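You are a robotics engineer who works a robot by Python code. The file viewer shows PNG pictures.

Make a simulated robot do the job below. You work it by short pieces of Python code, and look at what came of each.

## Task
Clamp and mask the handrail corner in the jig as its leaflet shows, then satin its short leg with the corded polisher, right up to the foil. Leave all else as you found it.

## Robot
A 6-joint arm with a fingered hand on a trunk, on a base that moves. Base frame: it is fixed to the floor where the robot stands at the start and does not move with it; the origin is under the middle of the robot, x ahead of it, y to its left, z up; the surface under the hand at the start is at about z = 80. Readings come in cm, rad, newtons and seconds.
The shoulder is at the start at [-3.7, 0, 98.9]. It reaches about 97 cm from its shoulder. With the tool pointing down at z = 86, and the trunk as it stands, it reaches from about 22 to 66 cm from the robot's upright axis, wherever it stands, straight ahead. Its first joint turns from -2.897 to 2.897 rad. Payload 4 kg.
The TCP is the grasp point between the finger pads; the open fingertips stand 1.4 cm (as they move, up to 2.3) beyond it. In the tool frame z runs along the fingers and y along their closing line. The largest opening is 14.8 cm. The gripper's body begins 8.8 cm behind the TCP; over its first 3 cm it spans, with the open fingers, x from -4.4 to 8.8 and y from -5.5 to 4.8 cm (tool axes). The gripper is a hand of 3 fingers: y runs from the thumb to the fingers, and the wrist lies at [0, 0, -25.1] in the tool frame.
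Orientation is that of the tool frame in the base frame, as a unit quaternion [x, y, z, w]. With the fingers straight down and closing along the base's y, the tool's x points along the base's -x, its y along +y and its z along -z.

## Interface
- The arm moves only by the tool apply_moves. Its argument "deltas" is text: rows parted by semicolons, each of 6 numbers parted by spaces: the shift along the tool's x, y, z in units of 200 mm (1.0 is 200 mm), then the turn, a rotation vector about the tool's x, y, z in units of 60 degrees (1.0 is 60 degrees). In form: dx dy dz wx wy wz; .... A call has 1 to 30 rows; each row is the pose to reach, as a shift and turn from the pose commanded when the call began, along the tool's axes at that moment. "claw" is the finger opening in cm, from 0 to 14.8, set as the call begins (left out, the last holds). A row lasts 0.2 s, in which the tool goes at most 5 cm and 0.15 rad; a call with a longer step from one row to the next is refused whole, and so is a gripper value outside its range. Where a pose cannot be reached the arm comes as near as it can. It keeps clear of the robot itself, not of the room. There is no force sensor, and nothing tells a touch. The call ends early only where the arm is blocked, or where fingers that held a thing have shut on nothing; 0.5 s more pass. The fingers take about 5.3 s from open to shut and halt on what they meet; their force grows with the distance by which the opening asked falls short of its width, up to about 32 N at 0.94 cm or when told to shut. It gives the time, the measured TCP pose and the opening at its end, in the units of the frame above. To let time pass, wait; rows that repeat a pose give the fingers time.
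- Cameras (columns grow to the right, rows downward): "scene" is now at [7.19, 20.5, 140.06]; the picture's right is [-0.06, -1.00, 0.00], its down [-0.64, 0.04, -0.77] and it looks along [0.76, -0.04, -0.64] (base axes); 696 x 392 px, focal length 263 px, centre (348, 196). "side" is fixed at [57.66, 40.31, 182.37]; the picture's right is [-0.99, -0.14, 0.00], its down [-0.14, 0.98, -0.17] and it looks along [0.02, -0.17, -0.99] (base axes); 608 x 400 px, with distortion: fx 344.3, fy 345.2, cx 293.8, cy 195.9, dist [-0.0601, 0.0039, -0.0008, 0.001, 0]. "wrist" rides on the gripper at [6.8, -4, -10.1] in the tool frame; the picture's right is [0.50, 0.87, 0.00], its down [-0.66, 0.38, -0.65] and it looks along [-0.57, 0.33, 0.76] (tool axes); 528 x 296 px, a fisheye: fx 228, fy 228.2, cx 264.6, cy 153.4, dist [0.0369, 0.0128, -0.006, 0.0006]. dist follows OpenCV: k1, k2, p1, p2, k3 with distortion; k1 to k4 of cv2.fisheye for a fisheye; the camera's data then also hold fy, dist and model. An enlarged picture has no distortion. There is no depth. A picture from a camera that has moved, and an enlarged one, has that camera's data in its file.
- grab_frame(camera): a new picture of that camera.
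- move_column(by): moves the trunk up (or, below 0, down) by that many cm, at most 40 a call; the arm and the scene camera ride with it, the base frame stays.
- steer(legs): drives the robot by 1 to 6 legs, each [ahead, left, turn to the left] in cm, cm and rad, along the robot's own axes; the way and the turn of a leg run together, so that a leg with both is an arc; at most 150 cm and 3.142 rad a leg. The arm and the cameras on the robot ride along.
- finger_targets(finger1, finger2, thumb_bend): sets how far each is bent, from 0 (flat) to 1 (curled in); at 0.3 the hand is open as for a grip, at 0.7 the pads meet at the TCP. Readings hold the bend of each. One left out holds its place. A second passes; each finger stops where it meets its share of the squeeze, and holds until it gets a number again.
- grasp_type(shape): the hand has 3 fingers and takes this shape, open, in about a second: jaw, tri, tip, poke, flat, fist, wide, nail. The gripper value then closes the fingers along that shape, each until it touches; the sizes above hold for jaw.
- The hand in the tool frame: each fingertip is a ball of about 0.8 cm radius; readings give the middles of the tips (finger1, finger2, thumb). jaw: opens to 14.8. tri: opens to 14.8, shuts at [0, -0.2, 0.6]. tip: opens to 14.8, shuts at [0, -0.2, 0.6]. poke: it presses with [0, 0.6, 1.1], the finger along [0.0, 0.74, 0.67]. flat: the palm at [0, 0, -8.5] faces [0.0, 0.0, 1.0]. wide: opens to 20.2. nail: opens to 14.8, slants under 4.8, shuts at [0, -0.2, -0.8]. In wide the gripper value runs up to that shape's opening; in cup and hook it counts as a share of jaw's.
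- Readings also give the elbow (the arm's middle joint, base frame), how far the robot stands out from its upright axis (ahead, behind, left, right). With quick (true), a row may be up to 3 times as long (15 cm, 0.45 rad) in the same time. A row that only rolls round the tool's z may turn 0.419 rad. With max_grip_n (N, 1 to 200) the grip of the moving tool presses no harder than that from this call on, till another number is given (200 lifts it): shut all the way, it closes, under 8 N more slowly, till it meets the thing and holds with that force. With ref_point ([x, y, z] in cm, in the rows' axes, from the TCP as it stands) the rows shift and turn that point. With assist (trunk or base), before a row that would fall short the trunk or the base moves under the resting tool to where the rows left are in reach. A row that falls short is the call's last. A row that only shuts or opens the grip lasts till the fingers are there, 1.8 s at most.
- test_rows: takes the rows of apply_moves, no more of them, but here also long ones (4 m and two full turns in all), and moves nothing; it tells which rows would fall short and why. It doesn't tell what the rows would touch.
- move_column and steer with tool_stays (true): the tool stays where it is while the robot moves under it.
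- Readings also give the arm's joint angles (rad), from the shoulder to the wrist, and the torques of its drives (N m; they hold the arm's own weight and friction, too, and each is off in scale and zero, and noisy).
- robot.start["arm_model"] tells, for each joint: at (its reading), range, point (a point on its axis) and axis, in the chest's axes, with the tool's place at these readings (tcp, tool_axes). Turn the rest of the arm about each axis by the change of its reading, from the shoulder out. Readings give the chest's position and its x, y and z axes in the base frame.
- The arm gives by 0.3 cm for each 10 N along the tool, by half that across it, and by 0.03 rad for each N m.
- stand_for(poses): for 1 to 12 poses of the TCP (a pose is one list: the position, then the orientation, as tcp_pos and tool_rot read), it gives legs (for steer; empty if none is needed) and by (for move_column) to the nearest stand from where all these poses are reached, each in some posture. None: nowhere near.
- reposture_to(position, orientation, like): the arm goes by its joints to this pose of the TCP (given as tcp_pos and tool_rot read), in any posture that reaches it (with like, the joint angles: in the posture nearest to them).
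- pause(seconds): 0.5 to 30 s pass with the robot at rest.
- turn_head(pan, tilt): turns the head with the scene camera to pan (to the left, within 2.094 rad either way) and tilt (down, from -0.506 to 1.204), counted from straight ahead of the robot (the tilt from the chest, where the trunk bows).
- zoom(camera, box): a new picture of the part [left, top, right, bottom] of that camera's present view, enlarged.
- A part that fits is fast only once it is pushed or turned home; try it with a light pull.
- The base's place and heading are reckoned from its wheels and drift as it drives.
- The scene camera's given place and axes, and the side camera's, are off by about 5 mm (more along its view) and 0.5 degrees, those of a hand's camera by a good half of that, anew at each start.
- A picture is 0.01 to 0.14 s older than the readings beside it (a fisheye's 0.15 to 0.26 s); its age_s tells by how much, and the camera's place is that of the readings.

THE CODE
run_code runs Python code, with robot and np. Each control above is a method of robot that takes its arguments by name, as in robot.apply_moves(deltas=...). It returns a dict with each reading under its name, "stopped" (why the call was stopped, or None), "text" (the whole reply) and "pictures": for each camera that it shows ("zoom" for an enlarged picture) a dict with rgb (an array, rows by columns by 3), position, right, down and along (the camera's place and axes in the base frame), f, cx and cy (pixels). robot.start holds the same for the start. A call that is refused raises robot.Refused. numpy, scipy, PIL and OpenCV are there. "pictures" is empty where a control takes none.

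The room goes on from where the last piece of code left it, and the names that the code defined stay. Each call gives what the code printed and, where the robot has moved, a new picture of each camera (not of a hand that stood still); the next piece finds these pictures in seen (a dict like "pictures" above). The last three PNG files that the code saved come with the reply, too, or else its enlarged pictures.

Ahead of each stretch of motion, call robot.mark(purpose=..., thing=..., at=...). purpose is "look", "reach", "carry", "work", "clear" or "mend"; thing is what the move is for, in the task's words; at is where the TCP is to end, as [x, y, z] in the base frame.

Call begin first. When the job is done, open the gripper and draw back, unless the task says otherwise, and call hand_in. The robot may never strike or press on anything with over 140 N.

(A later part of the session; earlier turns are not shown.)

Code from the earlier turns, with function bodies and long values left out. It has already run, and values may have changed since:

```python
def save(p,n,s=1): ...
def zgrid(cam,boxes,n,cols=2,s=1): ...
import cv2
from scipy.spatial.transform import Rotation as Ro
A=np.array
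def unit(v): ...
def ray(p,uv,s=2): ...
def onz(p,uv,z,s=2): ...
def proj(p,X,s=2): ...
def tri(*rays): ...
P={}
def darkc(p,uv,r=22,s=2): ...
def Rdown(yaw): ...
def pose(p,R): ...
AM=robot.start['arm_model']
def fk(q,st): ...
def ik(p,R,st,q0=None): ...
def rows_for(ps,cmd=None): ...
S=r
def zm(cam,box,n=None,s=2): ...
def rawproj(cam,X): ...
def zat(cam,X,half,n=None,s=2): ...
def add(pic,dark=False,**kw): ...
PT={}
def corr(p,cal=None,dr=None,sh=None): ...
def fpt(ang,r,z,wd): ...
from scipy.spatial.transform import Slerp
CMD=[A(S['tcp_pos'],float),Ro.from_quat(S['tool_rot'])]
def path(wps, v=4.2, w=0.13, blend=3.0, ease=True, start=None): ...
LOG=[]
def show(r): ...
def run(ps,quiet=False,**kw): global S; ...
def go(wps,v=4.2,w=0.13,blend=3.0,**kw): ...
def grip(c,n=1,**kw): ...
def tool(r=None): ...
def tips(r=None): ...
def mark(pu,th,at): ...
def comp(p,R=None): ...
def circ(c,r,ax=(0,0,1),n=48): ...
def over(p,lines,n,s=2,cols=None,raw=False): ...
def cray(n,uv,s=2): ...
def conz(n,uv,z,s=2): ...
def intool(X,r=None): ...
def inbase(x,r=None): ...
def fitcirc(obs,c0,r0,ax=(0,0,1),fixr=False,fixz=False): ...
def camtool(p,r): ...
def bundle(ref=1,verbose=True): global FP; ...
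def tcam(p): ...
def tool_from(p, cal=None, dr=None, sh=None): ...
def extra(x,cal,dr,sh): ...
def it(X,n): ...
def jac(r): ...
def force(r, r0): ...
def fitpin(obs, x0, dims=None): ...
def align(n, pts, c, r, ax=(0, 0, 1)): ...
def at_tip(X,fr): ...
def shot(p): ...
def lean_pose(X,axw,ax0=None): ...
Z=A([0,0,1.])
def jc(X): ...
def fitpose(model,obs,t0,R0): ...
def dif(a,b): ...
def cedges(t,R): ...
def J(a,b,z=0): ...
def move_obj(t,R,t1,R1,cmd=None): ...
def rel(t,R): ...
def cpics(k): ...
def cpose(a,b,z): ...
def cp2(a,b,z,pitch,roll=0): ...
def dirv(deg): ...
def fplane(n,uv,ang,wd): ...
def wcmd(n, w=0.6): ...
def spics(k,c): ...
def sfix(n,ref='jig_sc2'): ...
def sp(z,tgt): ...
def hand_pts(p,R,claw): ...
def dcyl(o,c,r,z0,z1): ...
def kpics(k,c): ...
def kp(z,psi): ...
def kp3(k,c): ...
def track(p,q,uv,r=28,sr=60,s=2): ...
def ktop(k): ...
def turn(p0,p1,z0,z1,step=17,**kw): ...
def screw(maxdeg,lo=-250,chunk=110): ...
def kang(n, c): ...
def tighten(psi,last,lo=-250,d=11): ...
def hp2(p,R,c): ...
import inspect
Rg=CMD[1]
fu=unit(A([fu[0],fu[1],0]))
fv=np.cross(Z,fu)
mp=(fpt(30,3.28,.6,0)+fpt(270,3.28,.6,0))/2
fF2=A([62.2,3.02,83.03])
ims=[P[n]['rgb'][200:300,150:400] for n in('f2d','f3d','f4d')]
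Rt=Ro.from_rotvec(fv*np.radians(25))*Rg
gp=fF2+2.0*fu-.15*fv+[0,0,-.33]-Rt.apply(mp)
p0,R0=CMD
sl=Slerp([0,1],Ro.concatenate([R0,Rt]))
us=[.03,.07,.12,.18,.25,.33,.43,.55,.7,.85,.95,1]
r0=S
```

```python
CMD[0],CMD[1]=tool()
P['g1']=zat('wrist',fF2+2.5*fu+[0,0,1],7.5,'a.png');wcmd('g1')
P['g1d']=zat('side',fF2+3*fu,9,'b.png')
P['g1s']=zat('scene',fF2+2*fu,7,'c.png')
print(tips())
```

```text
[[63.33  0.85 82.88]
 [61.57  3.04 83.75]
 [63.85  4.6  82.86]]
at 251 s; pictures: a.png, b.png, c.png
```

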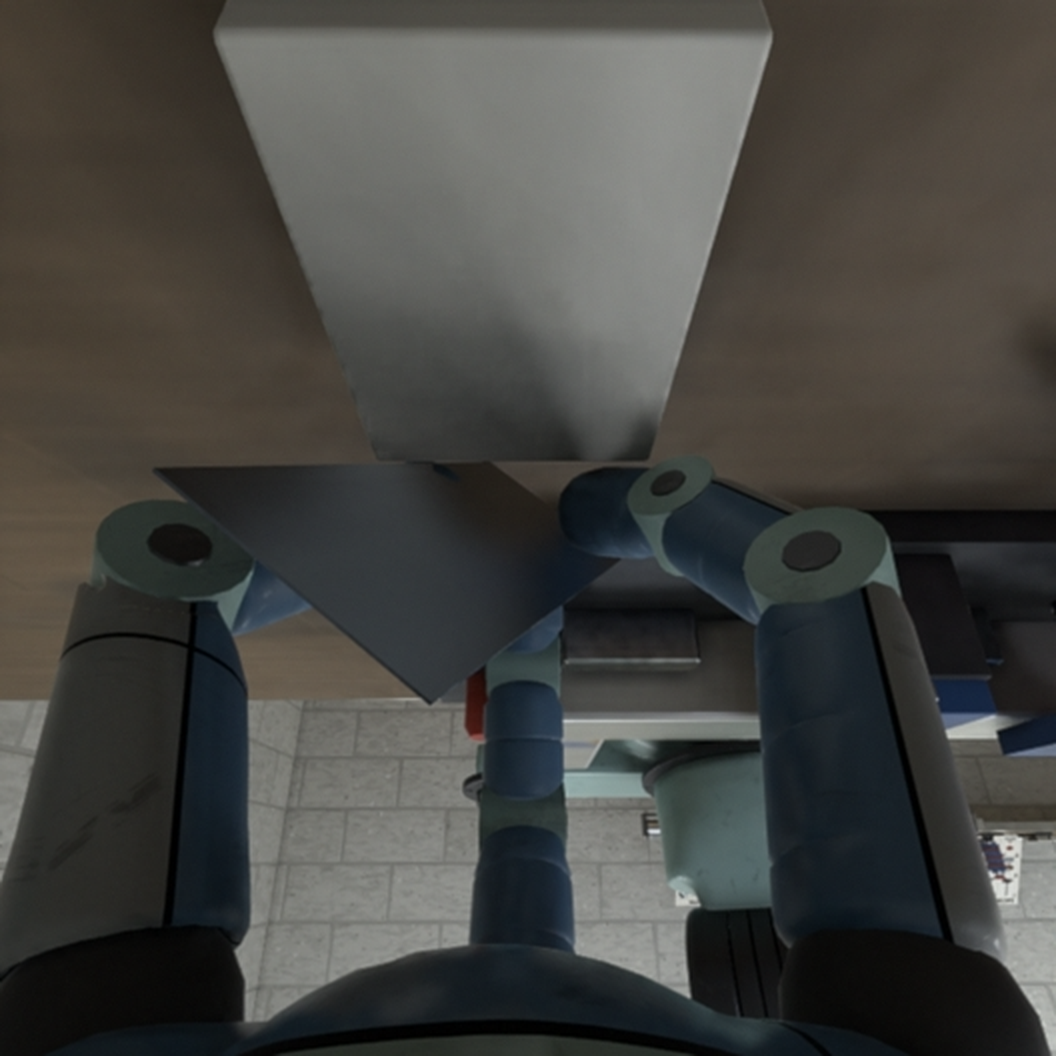

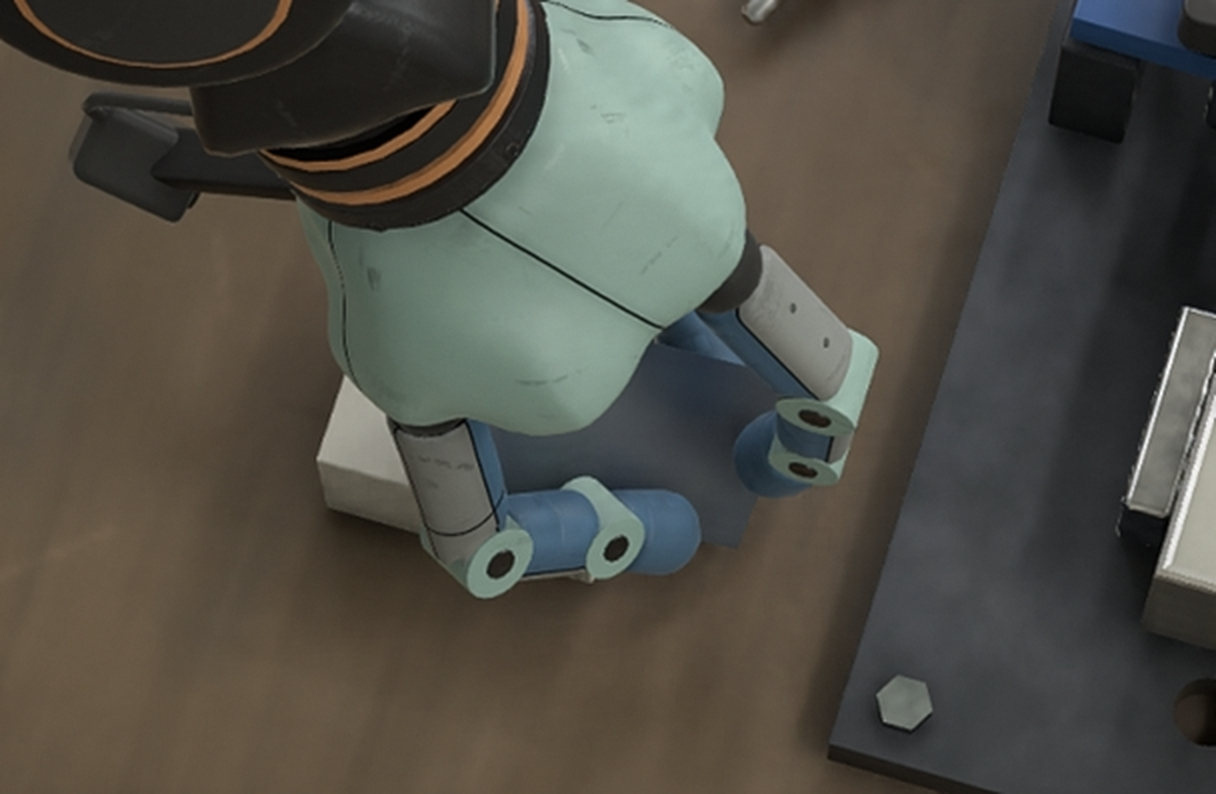

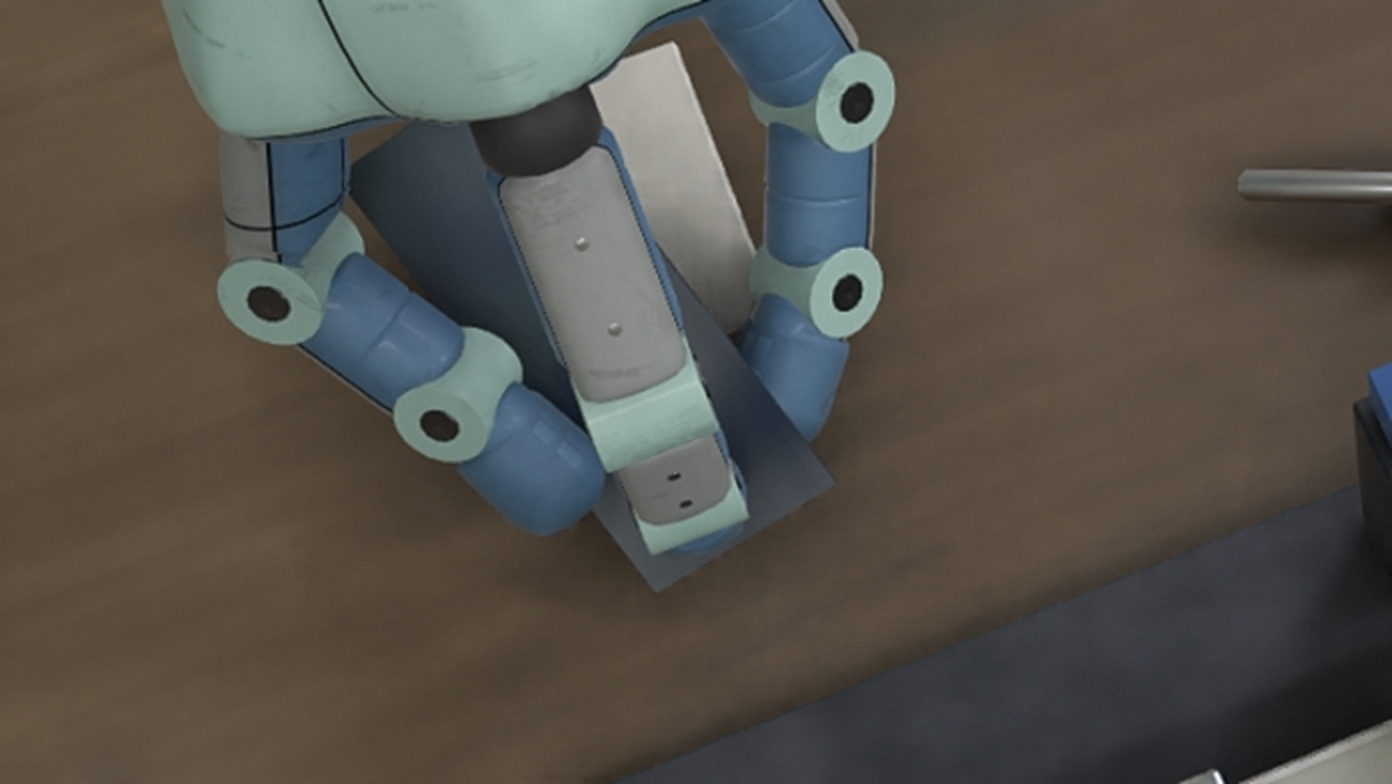

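```python
FM={'FL':A([0,2.02,0]),'FR':A([0,-2.02,0]),'BL':A([9,2.02,0]),'BR':A([9,-2.02,0])}
RF0=Ro.from_matrix(np.c_[fu,fv,Z])
obs={'g1':{'BL':(154,468),'BR':(431,703),'FL':(487,461)},'g1d':{'FL':(737,549)},'g1s':{'FL':(657,592),'FR':(833,484)}}
tf,Rf=fitpose(FM,obs,fF2,RF0*Ro.from_euler('xy',[-25,-30],degrees=True))
fc=lambda X:np.round(RF0.inv().apply(A(X)-fF2),2)
print(fc(tf),(RF0.inv()*Rf).as_euler('ZYX',degrees=True))
for k in FM:print(k,fc(Rf.apply(FM[k])+tf))
print('com',fc(Rf.apply([4.5,0,0])+tf),'n',RF0.inv().apply(Rf.apply(Z)))
print('tips in foil frame',Rf.inv().apply(tips()-tf),'\nin block frame',fc(tips()))
for uv in[(376,460),(652,460),(215,36),(771,36)]: print(fc(conz('g1',uv,82.9)))
L=[[Rf.apply(FM[k])+tf for k in('FL','FR','BR','BL','FL')]]
over(P['g1'],L,'a.png');over(P['g1s'],L,'b.png');over(P['g1d'],L,'c.png')
```

```text
res [ -1.   1.   1.  -0.  -6.  -2.   3.  -6.   5.   0. -10.   0.]
[-0.17 -0.58 -1.21] [ 23.39 -35.67 -48.59]
FL [ 0.11  1.   -2.44]
FR [-0.45 -2.16  0.02]
BL [6.82 3.9  2.8 ]
BR [6.26 0.74 5.27]
com [3.18 0.87 1.41] n [-0.65  0.54  0.54]
tips in foil frame [[ 1.39 -1.51 -1.23]
 [ 0.95 -0.85  1.61]
 [ 2.54  1.45  0.83]] 
in block frame [[ 1.46 -1.97 -0.15]
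 [-0.63 -0.08  0.72]
 [ 1.38  1.81 -0.17]]
[ 3.11  2.66 -0.13]
[ 3.12 -2.53 -0.13]
[ 9.36  2.63 -0.13]
[ 9.37 -2.45 -0.13]
at 251 s; pictures: a.png, b.png, c.png
```

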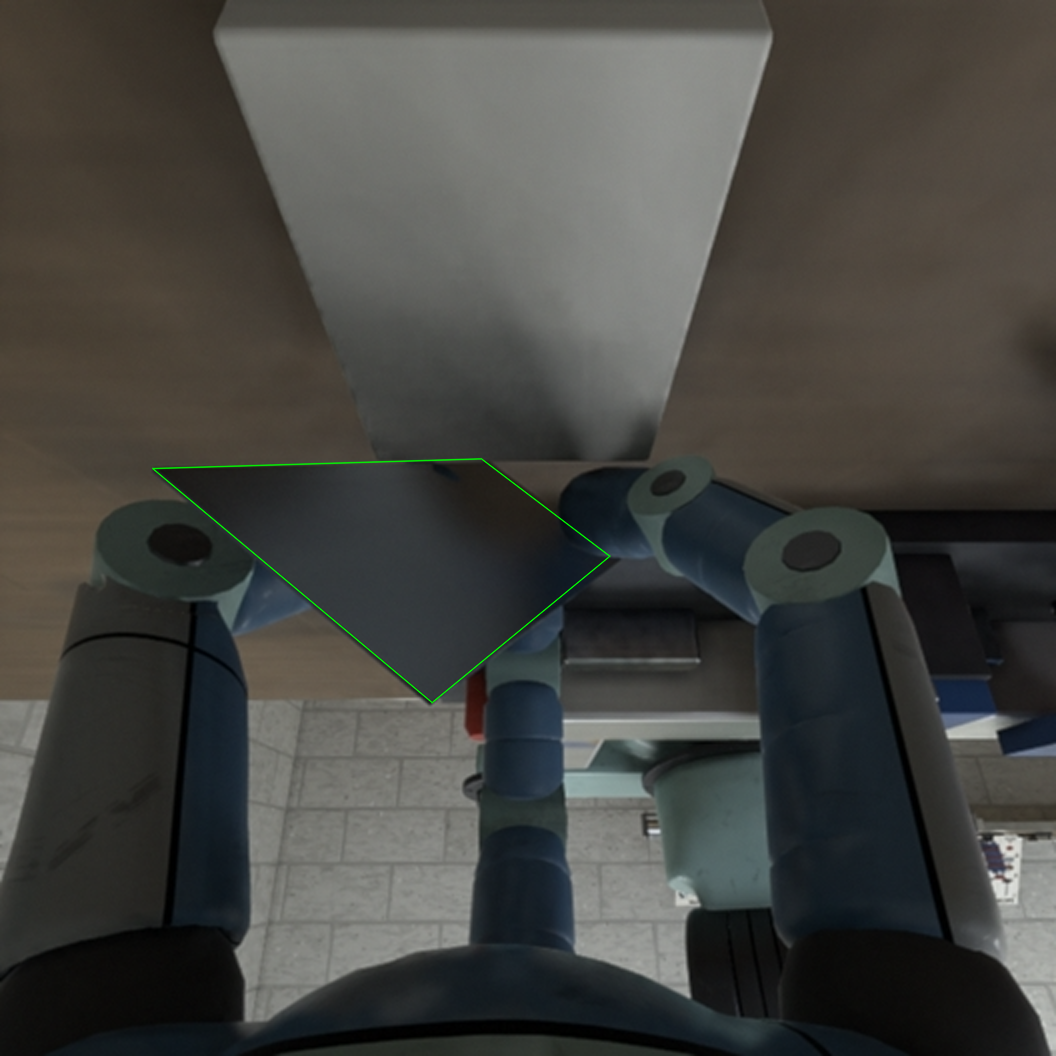

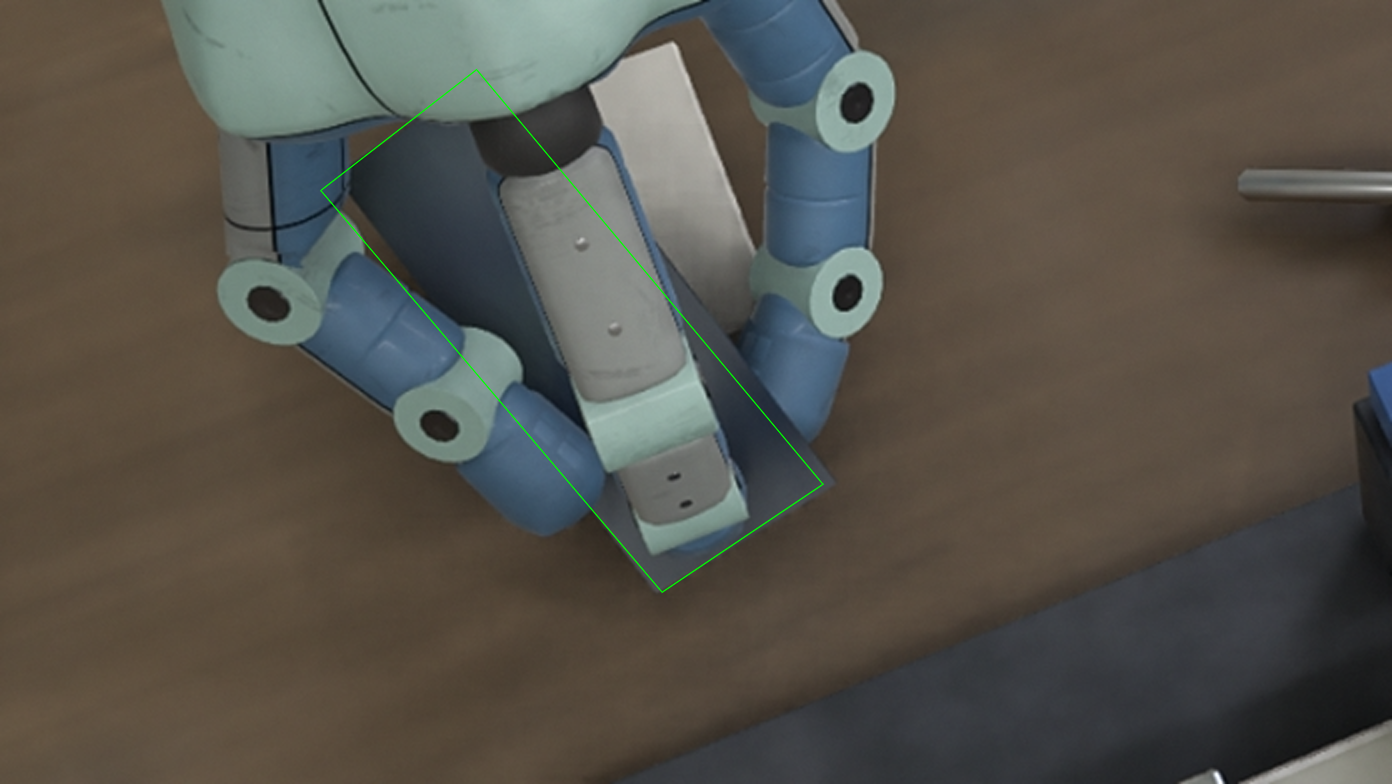

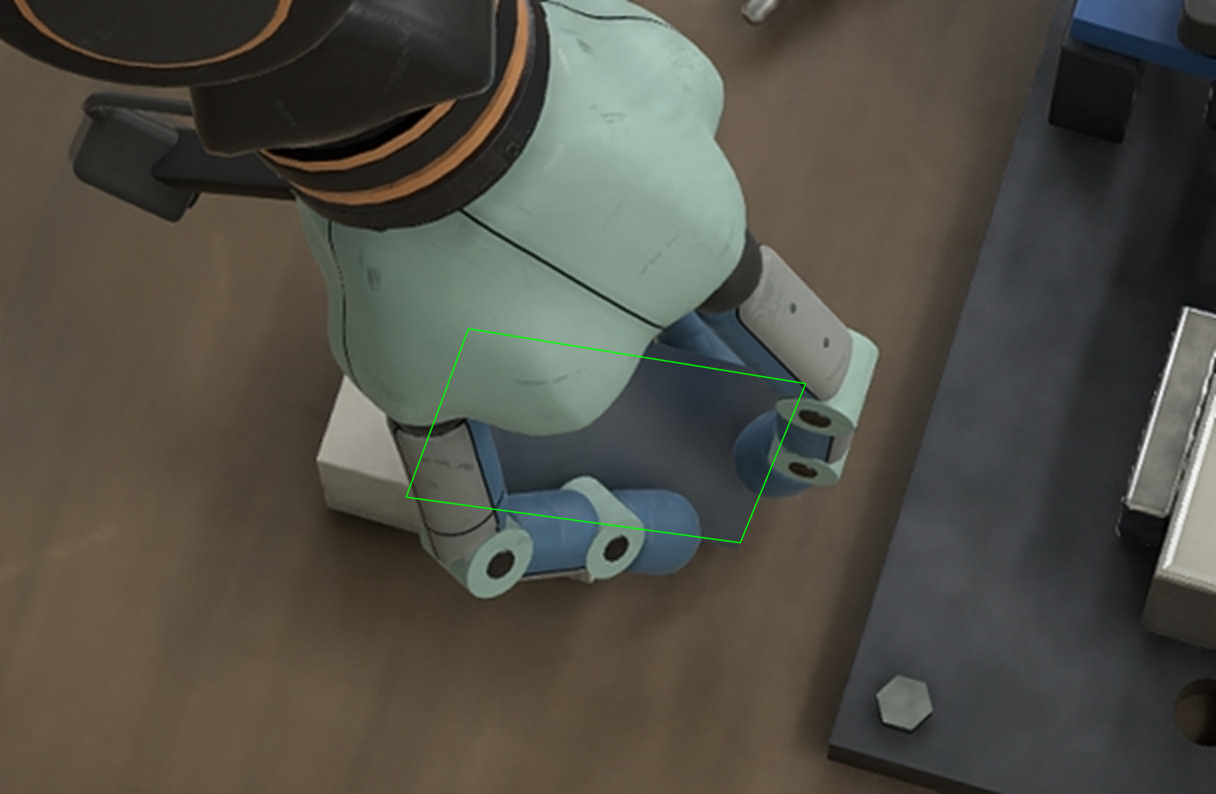

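```python
def ft(**k):
    global S
    S=robot.finger_targets(**k);LOG.append({a:b for a,b in S.items() if a!='pictures'});show(S);return S
bend=lambda r:.3+(8.2-r)/18.5
def about(c,rv,cmd=None,d=0):
    p,R=cmd or CMD;D=Ro.from_rotvec(rv);return (D.apply(p-c)+c+d,D*R)
t1=tips()[0]
w1=about(t1,fu*np.radians(14))
print(ik(*w1,S))
mark('mend','foil',w1[0])
ft(finger1=.623,finger2=.56,thumb_bend=.626)
run([about(t1,fu*np.radians(a)) for a in(1,2.5,4.5,7,9.5,11.5,13,14)])
P['g2']=zat('wrist',fF2+2.5*fu+[0,0,1],7.5,'a.png');wcmd('g2')
P['g2d']=zat('side',fF2+3*fu,9,'b.png')
P['g2s']=zat('scene',fF2+2*fu,7,'c.png')
print(fc(tips()))
```

```text
(array([-0.26,  0.45,  0.  ,  1.65,  0.29,  1.23,  2.15]), 0.0)
t 252.1 tcp [62.88, 2.85, 83.88] err [0. 0. 0.] rot [0. 0. 0.] w 2.46 stopped None
  bend [0.62, 0.57, 0.62] tips [[1.97, 1.17, 0.67], [-2.91, 1.64, 0.58], [-0.11, -2.34, 0.58]] 
  q [-0.365, 0.489, 0.0, 1.58, 0.084, 1.288, 2.424] tau [-0.31, -27.66, 0.52, -8.43, 0.14, 0.57, -0.03] chest [15.76, -8.88, 99.52]
t 254.1 tcp [62.82, 2.52, 84.21] err [-0.01 -0.04 -0.1 ] rot [0.02 0.08 0.13] w 2.46 stopped None
  bend [0.62, 0.56, 0.62] tips [[1.97, 1.17, 0.67], [-2.87, 1.72, 0.6], [-0.11, -2.34, 0.58]] 
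  q [-0.258, 0.449, 0.0, 1.653, 0.293, 1.23, 2.147] tau [-0.01, -27.5, 0.6, -8.27, 0.27, 0.7, -0.07] chest [15.76, -8.88, 99.52]
[[ 1.43 -2.07 -0.35]
 [-2.6  -0.67  2.  ]
 [ 1.42  1.86  0.74]]
at 254 s; pictures: scene, wrist, side, a.png, b.png, c.png
```

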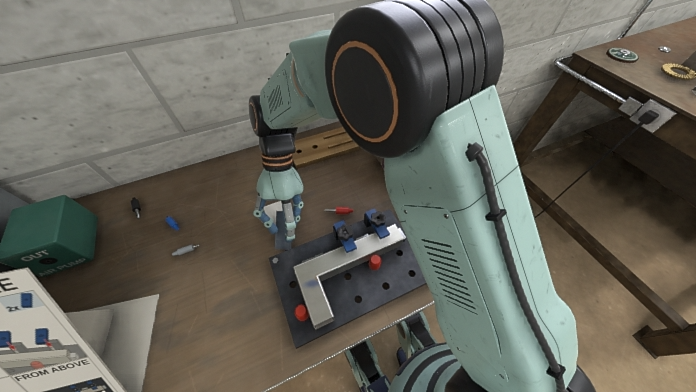

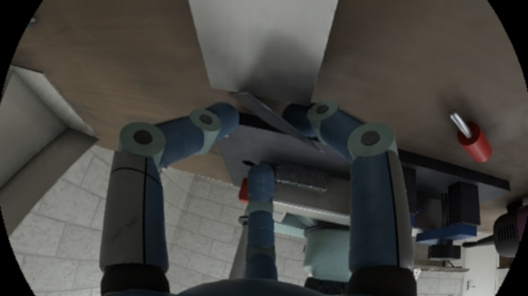

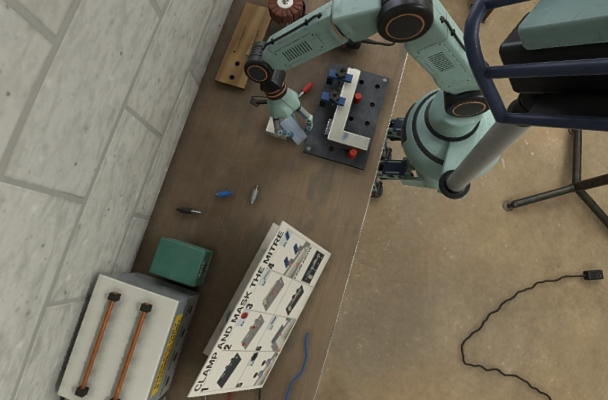

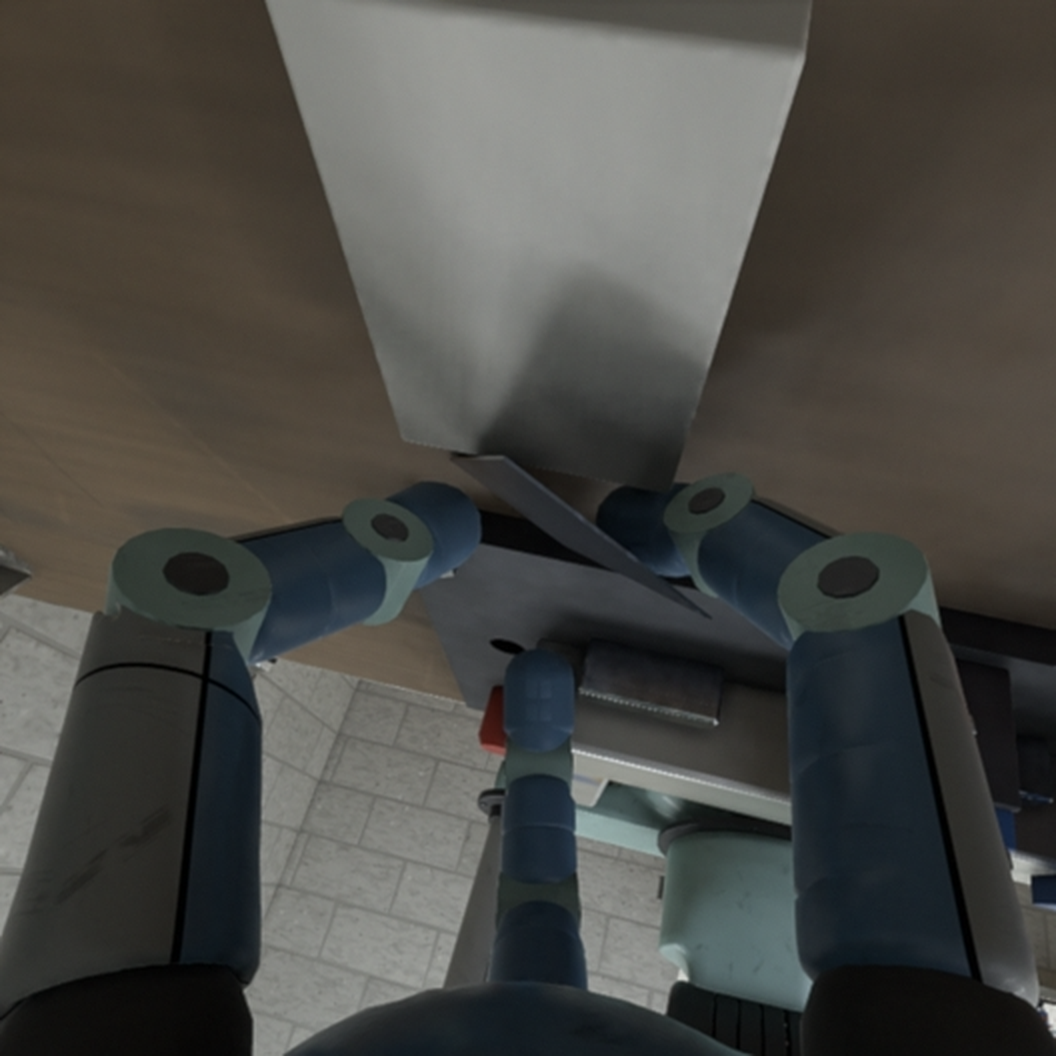

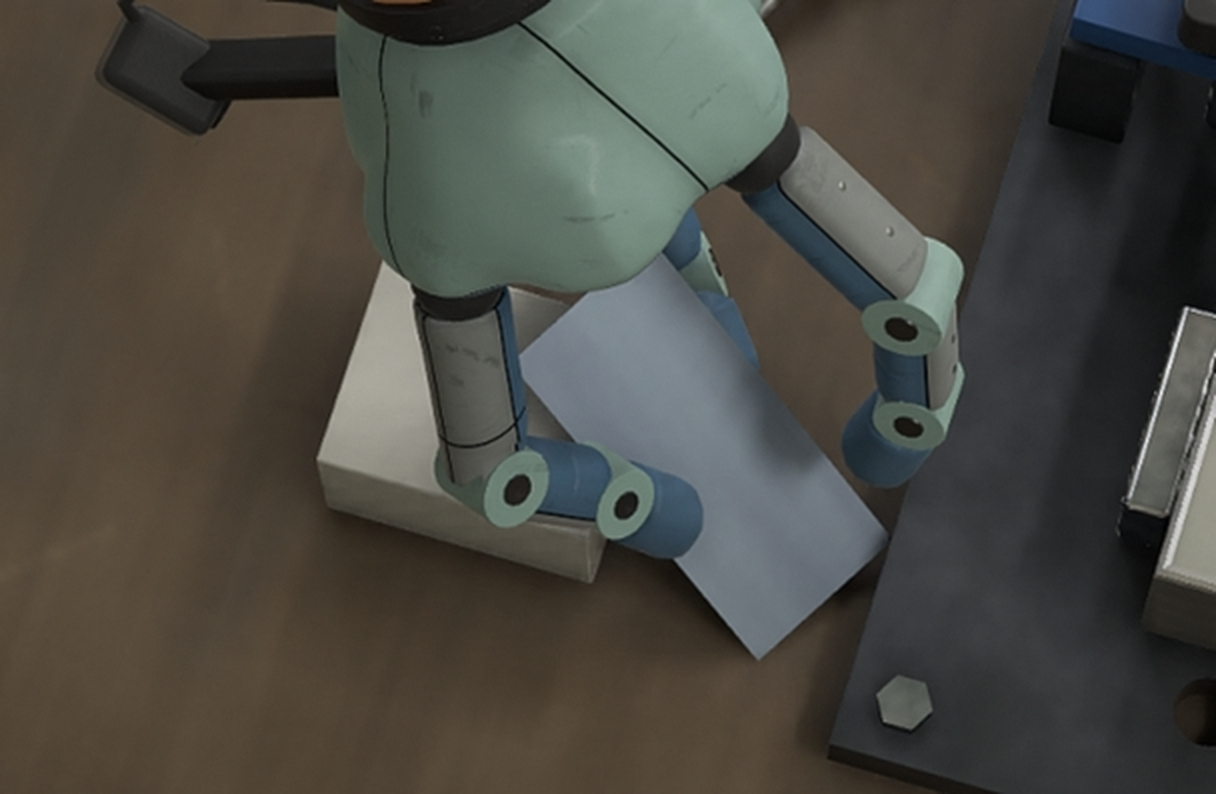

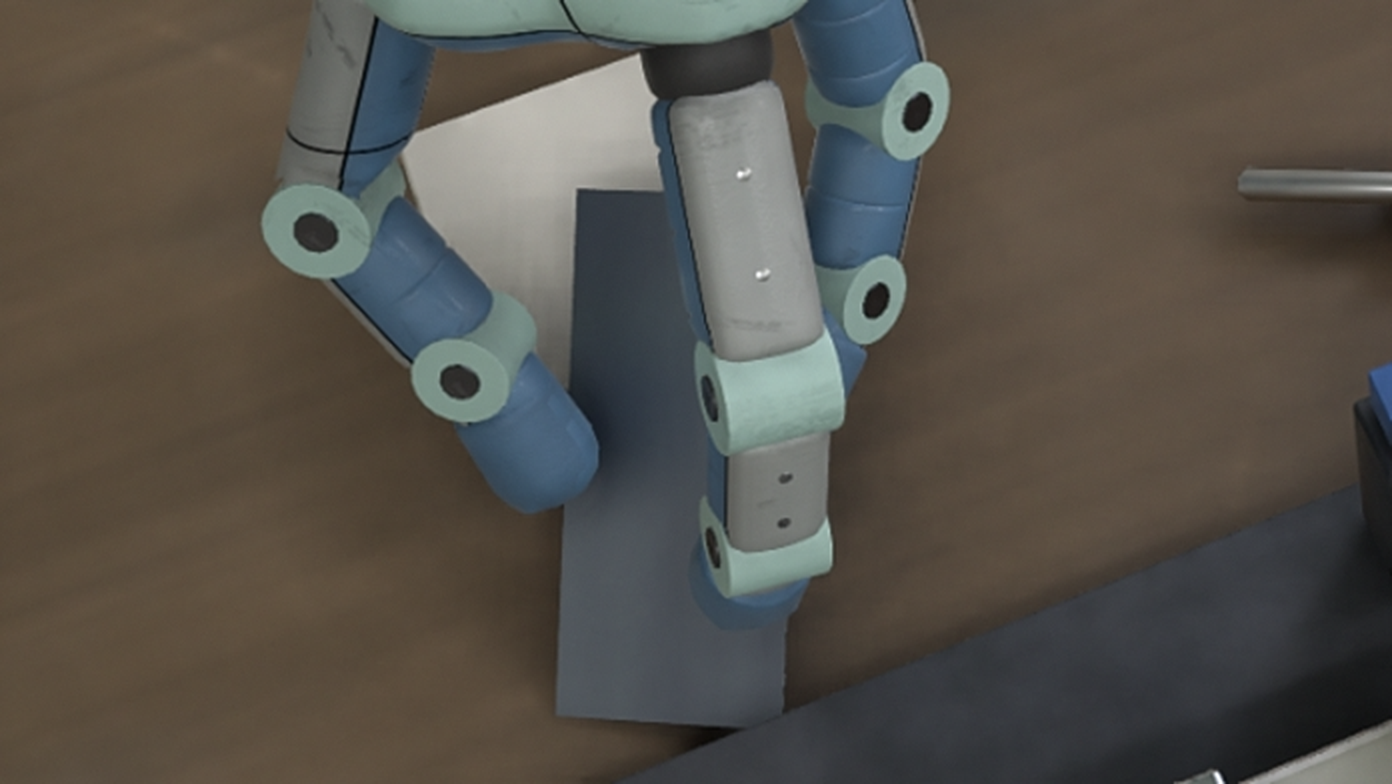

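```python
obs={'g2':{'FL':(452,458),'BL':(504,456),'BR':(711,617)},'g2d':{'FL':(758,660),'FR':(888,537)},'g2s':{'FL':(556,715),'BL':(577,188)}}
tf,Rf=fitpose(FM,obs,fF2-2*fu-[0,0,2],RF0*Ro.from_euler('ZYX',[-20,-25,-10],degrees=True))
def rep():
    print(fc(tf),(RF0.inv()*Rf).as_euler('ZYX',degrees=True))
    for k in FM:print(k,fc(Rf.apply(FM[k])+tf),np.round(Rf.apply(FM[k])+tf,2))
    print('com',fc(Rf.apply([4.5,0,0])+tf),'n',RF0.inv().apply(Rf.apply(Z)))
    print('tips in foil frame',Rf.inv().apply(tips()-tf),'\nin block frame',fc(tips()))
rep()
print('plate',fc(PT['cBL']),fc(PT['cBR']))
L=[[Rf.apply(FM[k])+tf for k in('FL','FR','BR','BL','FL')]]
P['g2z']=zat('wrist',tips()[0]+1.0*fv,2.2,'a.png')
P['g2dz']=zat('side',tf,3.5,'b.png')
over(P['g2s'],L,'c.png')
```

```text
res [-5. -1. -3.  0. -1. -1.  0. -2.  2.  2.  2. -2.  4. -1.]
[-2.08  1.61 -2.73] [-26.69 -32.98  -9.41]
FL [-1.03  3.31 -3.01] [61.7   6.45 80.02]
FR [-3.14 -0.09 -2.45] [59.09  3.42 80.58]
BL [ 5.72 -0.08  1.89] [67.84  2.06 84.92]
BR [ 3.61 -3.48  2.45] [65.22 -0.98 85.48]
com [ 1.29 -0.09 -0.28] n [-0.41  0.39  0.83]
tips in foil frame [[ 5.32 -1.59 -0.88]
 [ 3.04 -2.83  3.24]
 [ 4.42  1.56  1.54]] 
in block frame [[ 1.43 -2.07 -0.35]
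 [-2.6  -0.67  2.  ]
 [ 1.42  1.86  0.74]]
plate [-3.24  5.11 -2.  ] [ -3.19 -26.4   -1.99]
at 254 s; pictures: a.png, b.png, c.png
```

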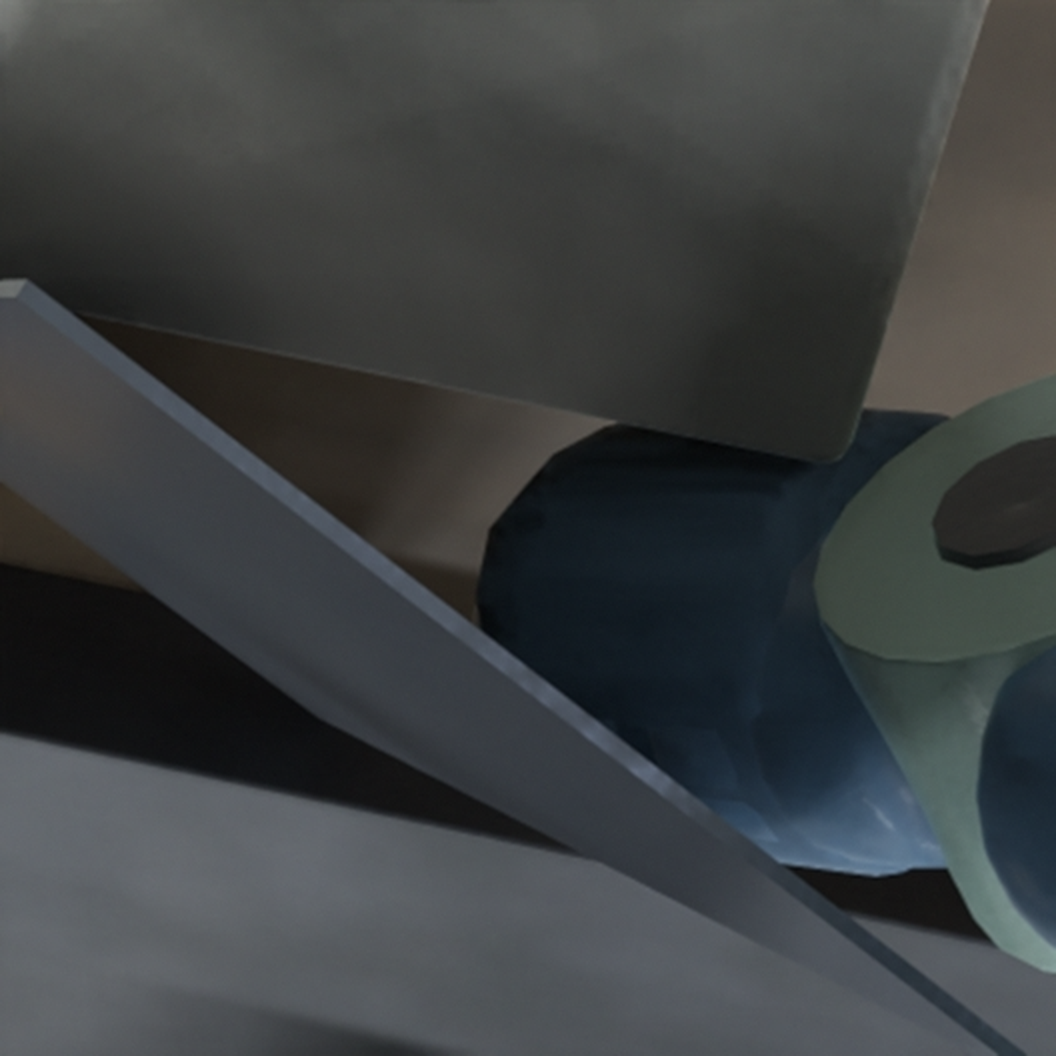

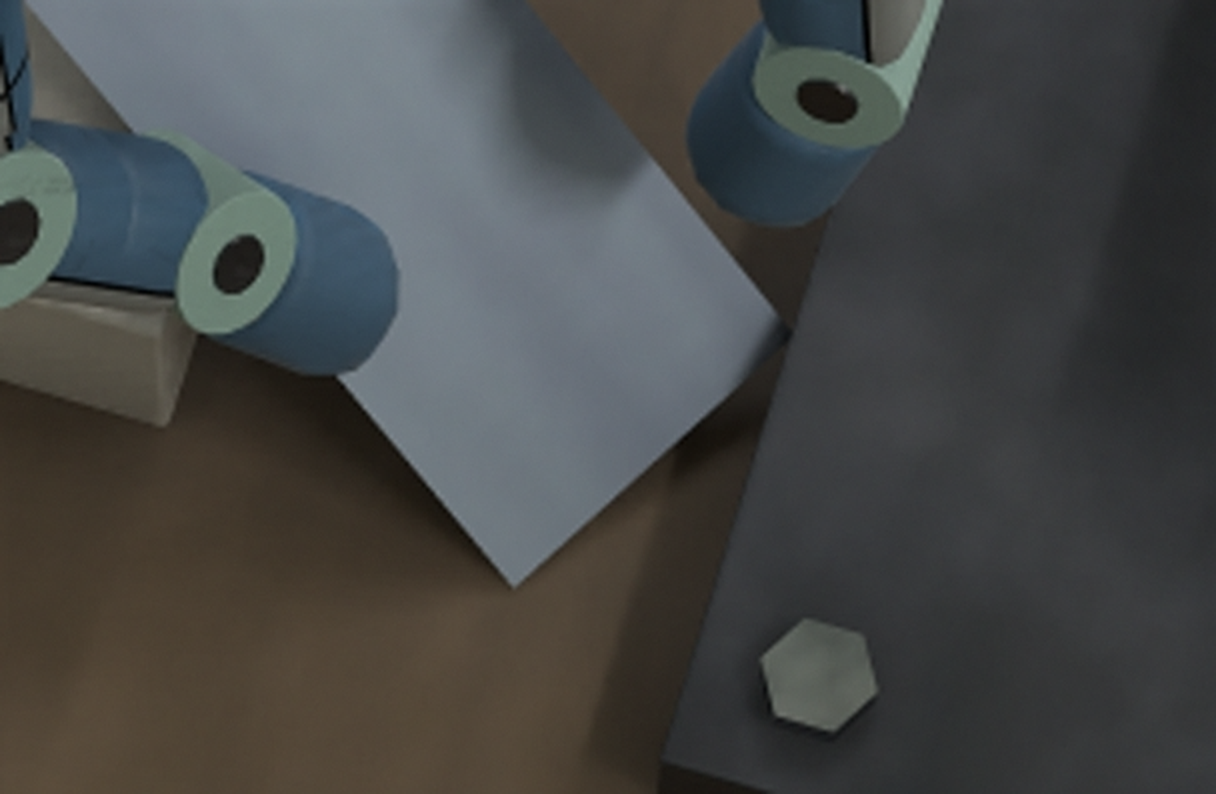

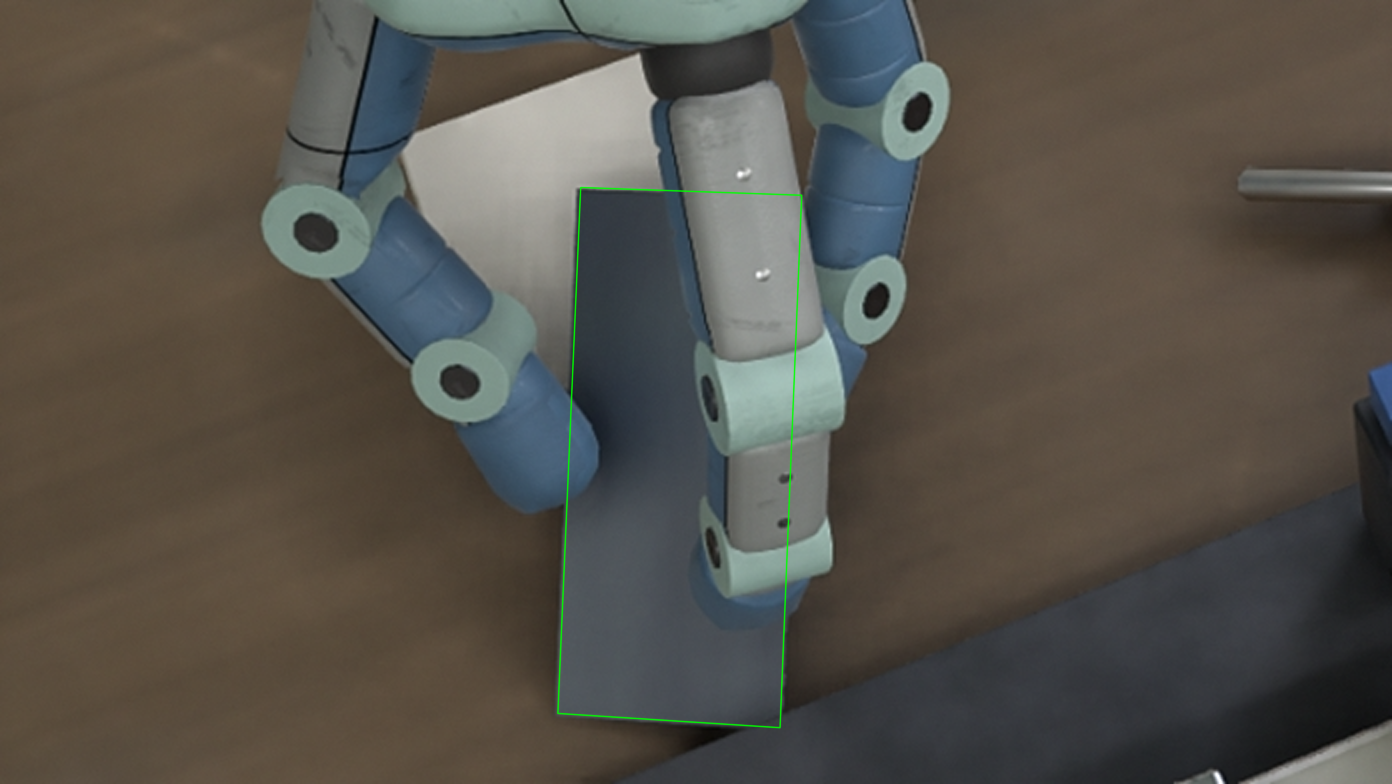

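```python
fw=lambda x:RF0.apply(A(x,float))+fF2
fb=lambda X:RF0.inv().apply(A(X)-fF2)
def chain(ang,r):
    dj=(np.interp(r,[.8,2,2.75,4.5,8.2],[2.5,3.5,4.15,5.45,7.85]),np.interp(r,[.8,2,4.5,8.2],[-.7,-.9,-1.25,-1.5]));mj=(np.interp(r,[.8,2,2.75,4.5,8.2],[4.4,5.1,5.5,6.4,6.7]),np.interp(r,[.8,2,4.5,8.2],[-3.6,-3.9,-4.5,-4.65]))
    return [fpt(ang,r,.6,0),fpt(ang,*dj,0),fpt(ang,*mj,0),fpt(ang,3.7,-9.3,0)],dj,mj
# check joint model on the axle discs seen in three cameras
p,R=tool()
for nm,ang,rays in[('th dj',270,[('g2d',(626,505)),('g2s',(460,381))]),('th mj',270,[('g2d',(517,488)),('g2s',(316,231))]),('f2 dj',150,[('g2d',(908,426)),('g2s',(713,546))]),('f2 mj',150,[('g2d',(901,329)),('g2s',(710,398))])]:
    X,e=tri(*[cray(*a) for a in rays]);x=Ro.from_euler('z',-ang,degrees=True).apply(R.inv().apply(X-p));print(nm,x,e)
def onplane(n,uv,ang,wd):
    o,d=cray(n,uv);nn=R.apply(fpt(ang,0,0,1));t=(wd-(o-p)@nn)/(d@nn);return Ro.from_euler('z',-ang,degrees=True).apply(R.inv().apply(o+t*d-p))
print(onplane('g2',(388,527),270,.9),onplane('g2',(196,573),270,1),onplane('g2',(707,501),30,-.9),onplane('g2',(848,576),30,-1))
print(chain(0,2.3)[1:],chain(0,3.35)[1:])
print(AM['range'])
# table / block heights from side + scene + wrist
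print('block BL top',tri(cray('g2d',(318,460)),cray('g1',(215,36))),'FL top',tri(cray('g2d',(590,524)),cray('g2',(402,440))))
X=tri(cray('g2d',(590,524)),cray('g2',(402,440)))[0];print(fb(X),fb(tri(cray('g2d',(593,583)),(X,Z))[0]))
```

```text
th dj [ 3.46 -0.82 -1.43] [0.0, 0.0]
th mj [ 5.42 -0.92 -4.24] [0.01, 0.01]
f2 dj [ 4.83  0.92 -1.1 ] [0.0, 0.0]
f2 mj [ 5.76  0.98 -4.35] [0.0, 0.0]
[ 3.43  0.9  -1.52] [ 5.35  1.   -4.24] [ 3.85 -0.9  -1.02] [ 5.08 -1.   -4.13]
((np.float64(3.76), np.float64(-0.942)), (np.float64(5.26), np.float64(-3.972))) ((np.float64(4.595714285714286), np.float64(-1.089)), (np.float64(5.808571428571429), np.float64(-4.224)))
[[-2.86234, 2.86234], [-1.46608, 2.05949], [0.0, 0.0], [0.03491, 2.56563], [-2.86234, 2.86234], [-2.00713, 2.00713], [-3.00197, 3.00197]]
block BL top (array([71.92,  4.19, 82.94]), [0.06, 0.06]) FL top (array([65.77,  4.96, 83.1 ]), [0.07, 0.07])
[3.23 2.47 0.07] [ 3.22  2.47 -3.77]
at 254 s; pictures: none, as the robot has not moved
```

```python
def chain(ang,r):
    mj=A([np.interp(r,[.8,2.3,3.35,4.5,8.2],[4.2,5.1,5.76,6.3,6.7]),np.interp(r,[.8,2.3,4.5,8.2],[-3.9,-4.13,-4.5,-4.65])])
    th=np.radians(np.interp(r,[.8,2.3,3.35,4.5,8.2],[50,43,39,29,-9]));Ld=2.25
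    if ang==270: mj=mj+[.25,-.1];th=np.radians(np.interp(r,[.8,2.3,4.5,8.2],[37,28,16,-15]));Ld=2.35
    return [fpt(ang,r,.6,0),fpt(ang,r+Ld*np.sin(th),.6-Ld*np.cos(th),0),fpt(ang,*mj,0),fpt(ang,3.7,-9.3,0)]
def fing(p,R,ang,r):
    ch=chain(ang,r);o=[]
    for (a,b),(r0,r1) in zip(zip(ch,ch[1:]),((.82,.95),(.95,1.1),(1.1,1.1))):
        o+=[np.r_[a+(b-a)*t,r0+(r1-r0)*t] for t in np.linspace(0,1,12)]
    o=A(o);o[:,:3]=R.apply(o[:,:3])+p;return o
def dbox(o,t,R,lo,hi):
    x=R.inv().apply(o[:,:3]-t);d=np.maximum(A(lo)-x,x-A(hi));s=np.linalg.norm(np.maximum(d,0),axis=1)+np.minimum(d.max(1),0)-o[:,3];return round(float(s.min()),2)
ANG=(30,150,270)
def clr(p,R,rs,F=None):
    out=[]
    for a,r in zip(ANG,rs):
        o=fing(p,R,a,r)
        out.append(dict(blk=dbox(o,fF2,RF0,[3.15,-2.55,-4],[9.4,2.55,-.1]),pl=dbox(o,fF2,RF0,[-25,-26.4,-4],[-3.22,5.1,-2]),tab=round(float((o[:,2]-o[:,3]).min()-79.87),2),**({'foil':dbox(o,F[0],F[1],[0,-2.02,-.06],[9,2.02,0]),'at':np.round(F[1].inv().apply(o[0,:3]-F[0]),2).tolist()} if F else {})))
    return out
def tipw(p,R,i,r): return R.apply(fpt(ANG[i],r,.6,0))+p
def Rh(tilt,roll,yaw): return RF0*Ro.from_euler('ZXY',[yaw,roll,tilt],degrees=True)*RF0.inv()*Rg
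print((Rh(25,14,0)*CMD[1].inv()).magnitude())
for c in clr(*tool(),(2.29,3.35,2.33),(tf,Rf)):print(c)
# predicted settled pose
u=unit(A([.81,-.44,.39]));nn=unit(A([-.432,0,.902]));u=unit(u-nn*(u@nn));v=np.cross(nn,u)
Rs=RF0*Ro.from_matrix(np.c_[u,v,nn]);ts=fw(A([-3.2,-.1,-3.1])+2.02*v)
for t1,e,rs in[((1.2,-2.3,-1.3),(18,14,-3),(2.29,3.35,4.4)),((.6,-3.0,-2.0),(10,12,-6),(2.29,3.35,4.4)),((.2,-3.1,-2.2),(10,12,-6),(2.29,3.35,4.4))]:
    R=Rh(*e);p=fw(t1)-R.apply(fpt(30,rs[0],.6,0));print(t1,e)
    for c in clr(p,R,rs,(ts,Rs)):print('  ',c)
```

```text
0.005736197132553118
{'blk': 0.09, 'pl': 4.18, 'tab': 2.05, 'foil': -0.02, 'at': [5.39, -1.57, -0.86]}
{'blk': 5.31, 'pl': 3.24, 'tab': 4.35, 'foil': 2.55, 'at': [3.03, -2.79, 3.28]}
{'blk': 0.95, 'pl': 4.59, 'tab': 3.01, 'foil': 0.62, 'at': [4.45, 1.57, 1.44]}
(1.2, -2.3, -1.3) (18, 14, -3)
   {'blk': 0.56, 'pl': 3.66, 'tab': 1.04, 'foil': -0.69, 'at': [5.23, -1.91, -0.28]}
   {'blk': 5.35, 'pl': 1.72, 'tab': 2.87, 'foil': 2.36, 'at': [1.75, -1.6, 3.18]}
   {'blk': 0.11, 'pl': 5.17, 'tab': 2.13, 'foil': 1.04, 'at': [4.22, 3.88, 0.14]}
(0.6, -3.0, -2.0) (10, 12, -6)
   {'blk': 1.6, 'pl': 3.0, 'tab': 0.34, 'foil': 0.25, 'at': [4.78, -2.91, -0.65]}
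   {'blk': 5.95, 'pl': 0.36, 'tab': 1.52, 'foil': 1.44, 'at': [0.84, -2.35, 2.23]}
   {'blk': -0.27, 'pl': 4.73, 'tab': 1.37, 'foil': 0.16, 'at': [4.05, 2.93, -0.43]}
(0.2, -3.1, -2.2) (10, 12, -6)
   {'blk': 2.0, 'pl': 2.6, 'tab': 0.14, 'foil': 0.5, 'at': [4.42, -3.2, -0.66]}
   {'blk': 6.35, 'pl': 0.16, 'tab': 1.32, 'foil': 1.49, 'at': [0.48, -2.64, 2.22]}
   {'blk': 0.02, 'pl': 4.3, 'tab': 1.17, 'foil': -0.11, 'at': [3.69, 2.64, -0.44]}
at 254 s; pictures: none, as the robot has not moved
```

```python
rs=(2.29,3.35,4.6)
def at1(t1,e,r=2.29): R=Rh(*e);return (fw(t1)-R.apply(fpt(30,r,.6,0)),R)
W=[at1((1.4,-2.2,-1.5),(20,18,-3)),at1((.9,-3.25,-2.0),(15,20,-6))]
ps=path(W,v=.45,w=.04,blend=.6)
for q in ps: print(fc(tipw(*q,0,2.29)),[{k:c[k] for k in('blk','tab','foil')} for c in clr(*q,rs,(ts,Rs))])
print(ik(*W[-1],S))
assert min(c[k] for q in ps[1:] for c in clr(*q,rs) for k in('blk','tab','pl'))>0
mark('mend','foil',W[-1][0])
ft(thumb_bend=bend(4.6))
run(ps)
P['g3']=zat('wrist',fw([1,0,-1]),7,'a.png');wcmd('g3')
P['g3d']=zat('side',fF2+3*fu,9,'b.png')
P['g3s']=zat('scene',fF2+2*fu,7,'c.png')
print(fc(tips()))
```

```text
[ 1.48 -2.05 -0.31] [{'blk': 0.1, 'tab': 2.03, 'foil': -0.33}, {'blk': 5.3, 'tab': 4.31, 'foil': 3.5}, {'blk': 0.81, 'tab': 3.05, 'foil': 1.86}]
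[ 1.46 -2.08 -0.55] [{'blk': 0.1, 'tab': 1.79, 'foil': -0.54}, {'blk': 5.24, 'tab': 4.02, 'foil': 3.25}, {'blk': 0.68, 'tab': 2.9, 'foil': 1.75}]
[ 1.44 -2.13 -0.92] [{'blk': 0.19, 'tab': 1.42, 'foil': -0.85}, {'blk': 5.17, 'tab': 3.6, 'foil': 2.89}, {'blk': 0.49, 'tab': 2.67, 'foil': 1.59}]
[ 1.4  -2.2  -1.25] [{'blk': 0.32, 'tab': 1.09, 'foil': -0.68}, {'blk': 5.15, 'tab': 3.2, 'foil': 2.55}, {'blk': 0.3, 'tab': 2.47, 'foil': 1.42}]
[ 1.32 -2.37 -1.52] [{'blk': 0.53, 'tab': 0.82, 'foil': -0.41}, {'blk': 5.19, 'tab': 2.86, 'foil': 2.29}, {'blk': 0.05, 'tab': 2.32, 'foil': 1.19}]
[ 1.2  -2.63 -1.7 ] [{'blk': 0.82, 'tab': 0.64, 'foil': -0.18}, {'blk': 5.3, 'tab': 2.59, 'foil': 2.1}, {'blk': -0.23, 'tab': 2.22, 'foil': 0.87}]
[ 1.05 -2.94 -1.85] [{'blk': 1.15, 'tab': 0.49, 'foil': 0.08}, {'blk': 5.45, 'tab': 2.35, 'foil': 1.96}, {'blk': -0.4, 'tab': 2.16, 'foil': 0.52}]
[ 0.95 -3.15 -1.95] [{'blk': 1.36, 'tab': 0.39, 'foil': 0.3}, {'blk': 5.55, 'tab': 2.19, 'foil': 1.89}, {'blk': -0.39, 'tab': 2.12, 'foil': 0.27}]
[ 0.9  -3.25 -2.  ] [{'blk': 1.46, 'tab': 0.34, 'foil': 0.41}, {'blk': 5.59, 'tab': 2.11, 'foil': 1.86}, {'blk': -0.38, 'tab': 2.1, 'foil': 0.15}]
(array([-0.19,  0.34,  0.  ,  1.91,  0.46,  0.92,  2.02]), 0.0)
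Traceback (most recent call last):
  File "code99", line 7, in <module>
    assert min(c[k] for q in ps[1:] for c in clr(*q,rs) for k in('blk','tab','pl'))>0
           ^^^^^^^^^^^^^^^^^^^^^^^^^^^^^^^^^^^^^^^^^^^^^^^^^^^^^^^^^^^^^^^^^^^^^^^^^^
AssertionError
at 254 s; pictures: none, as the robot has not moved
```

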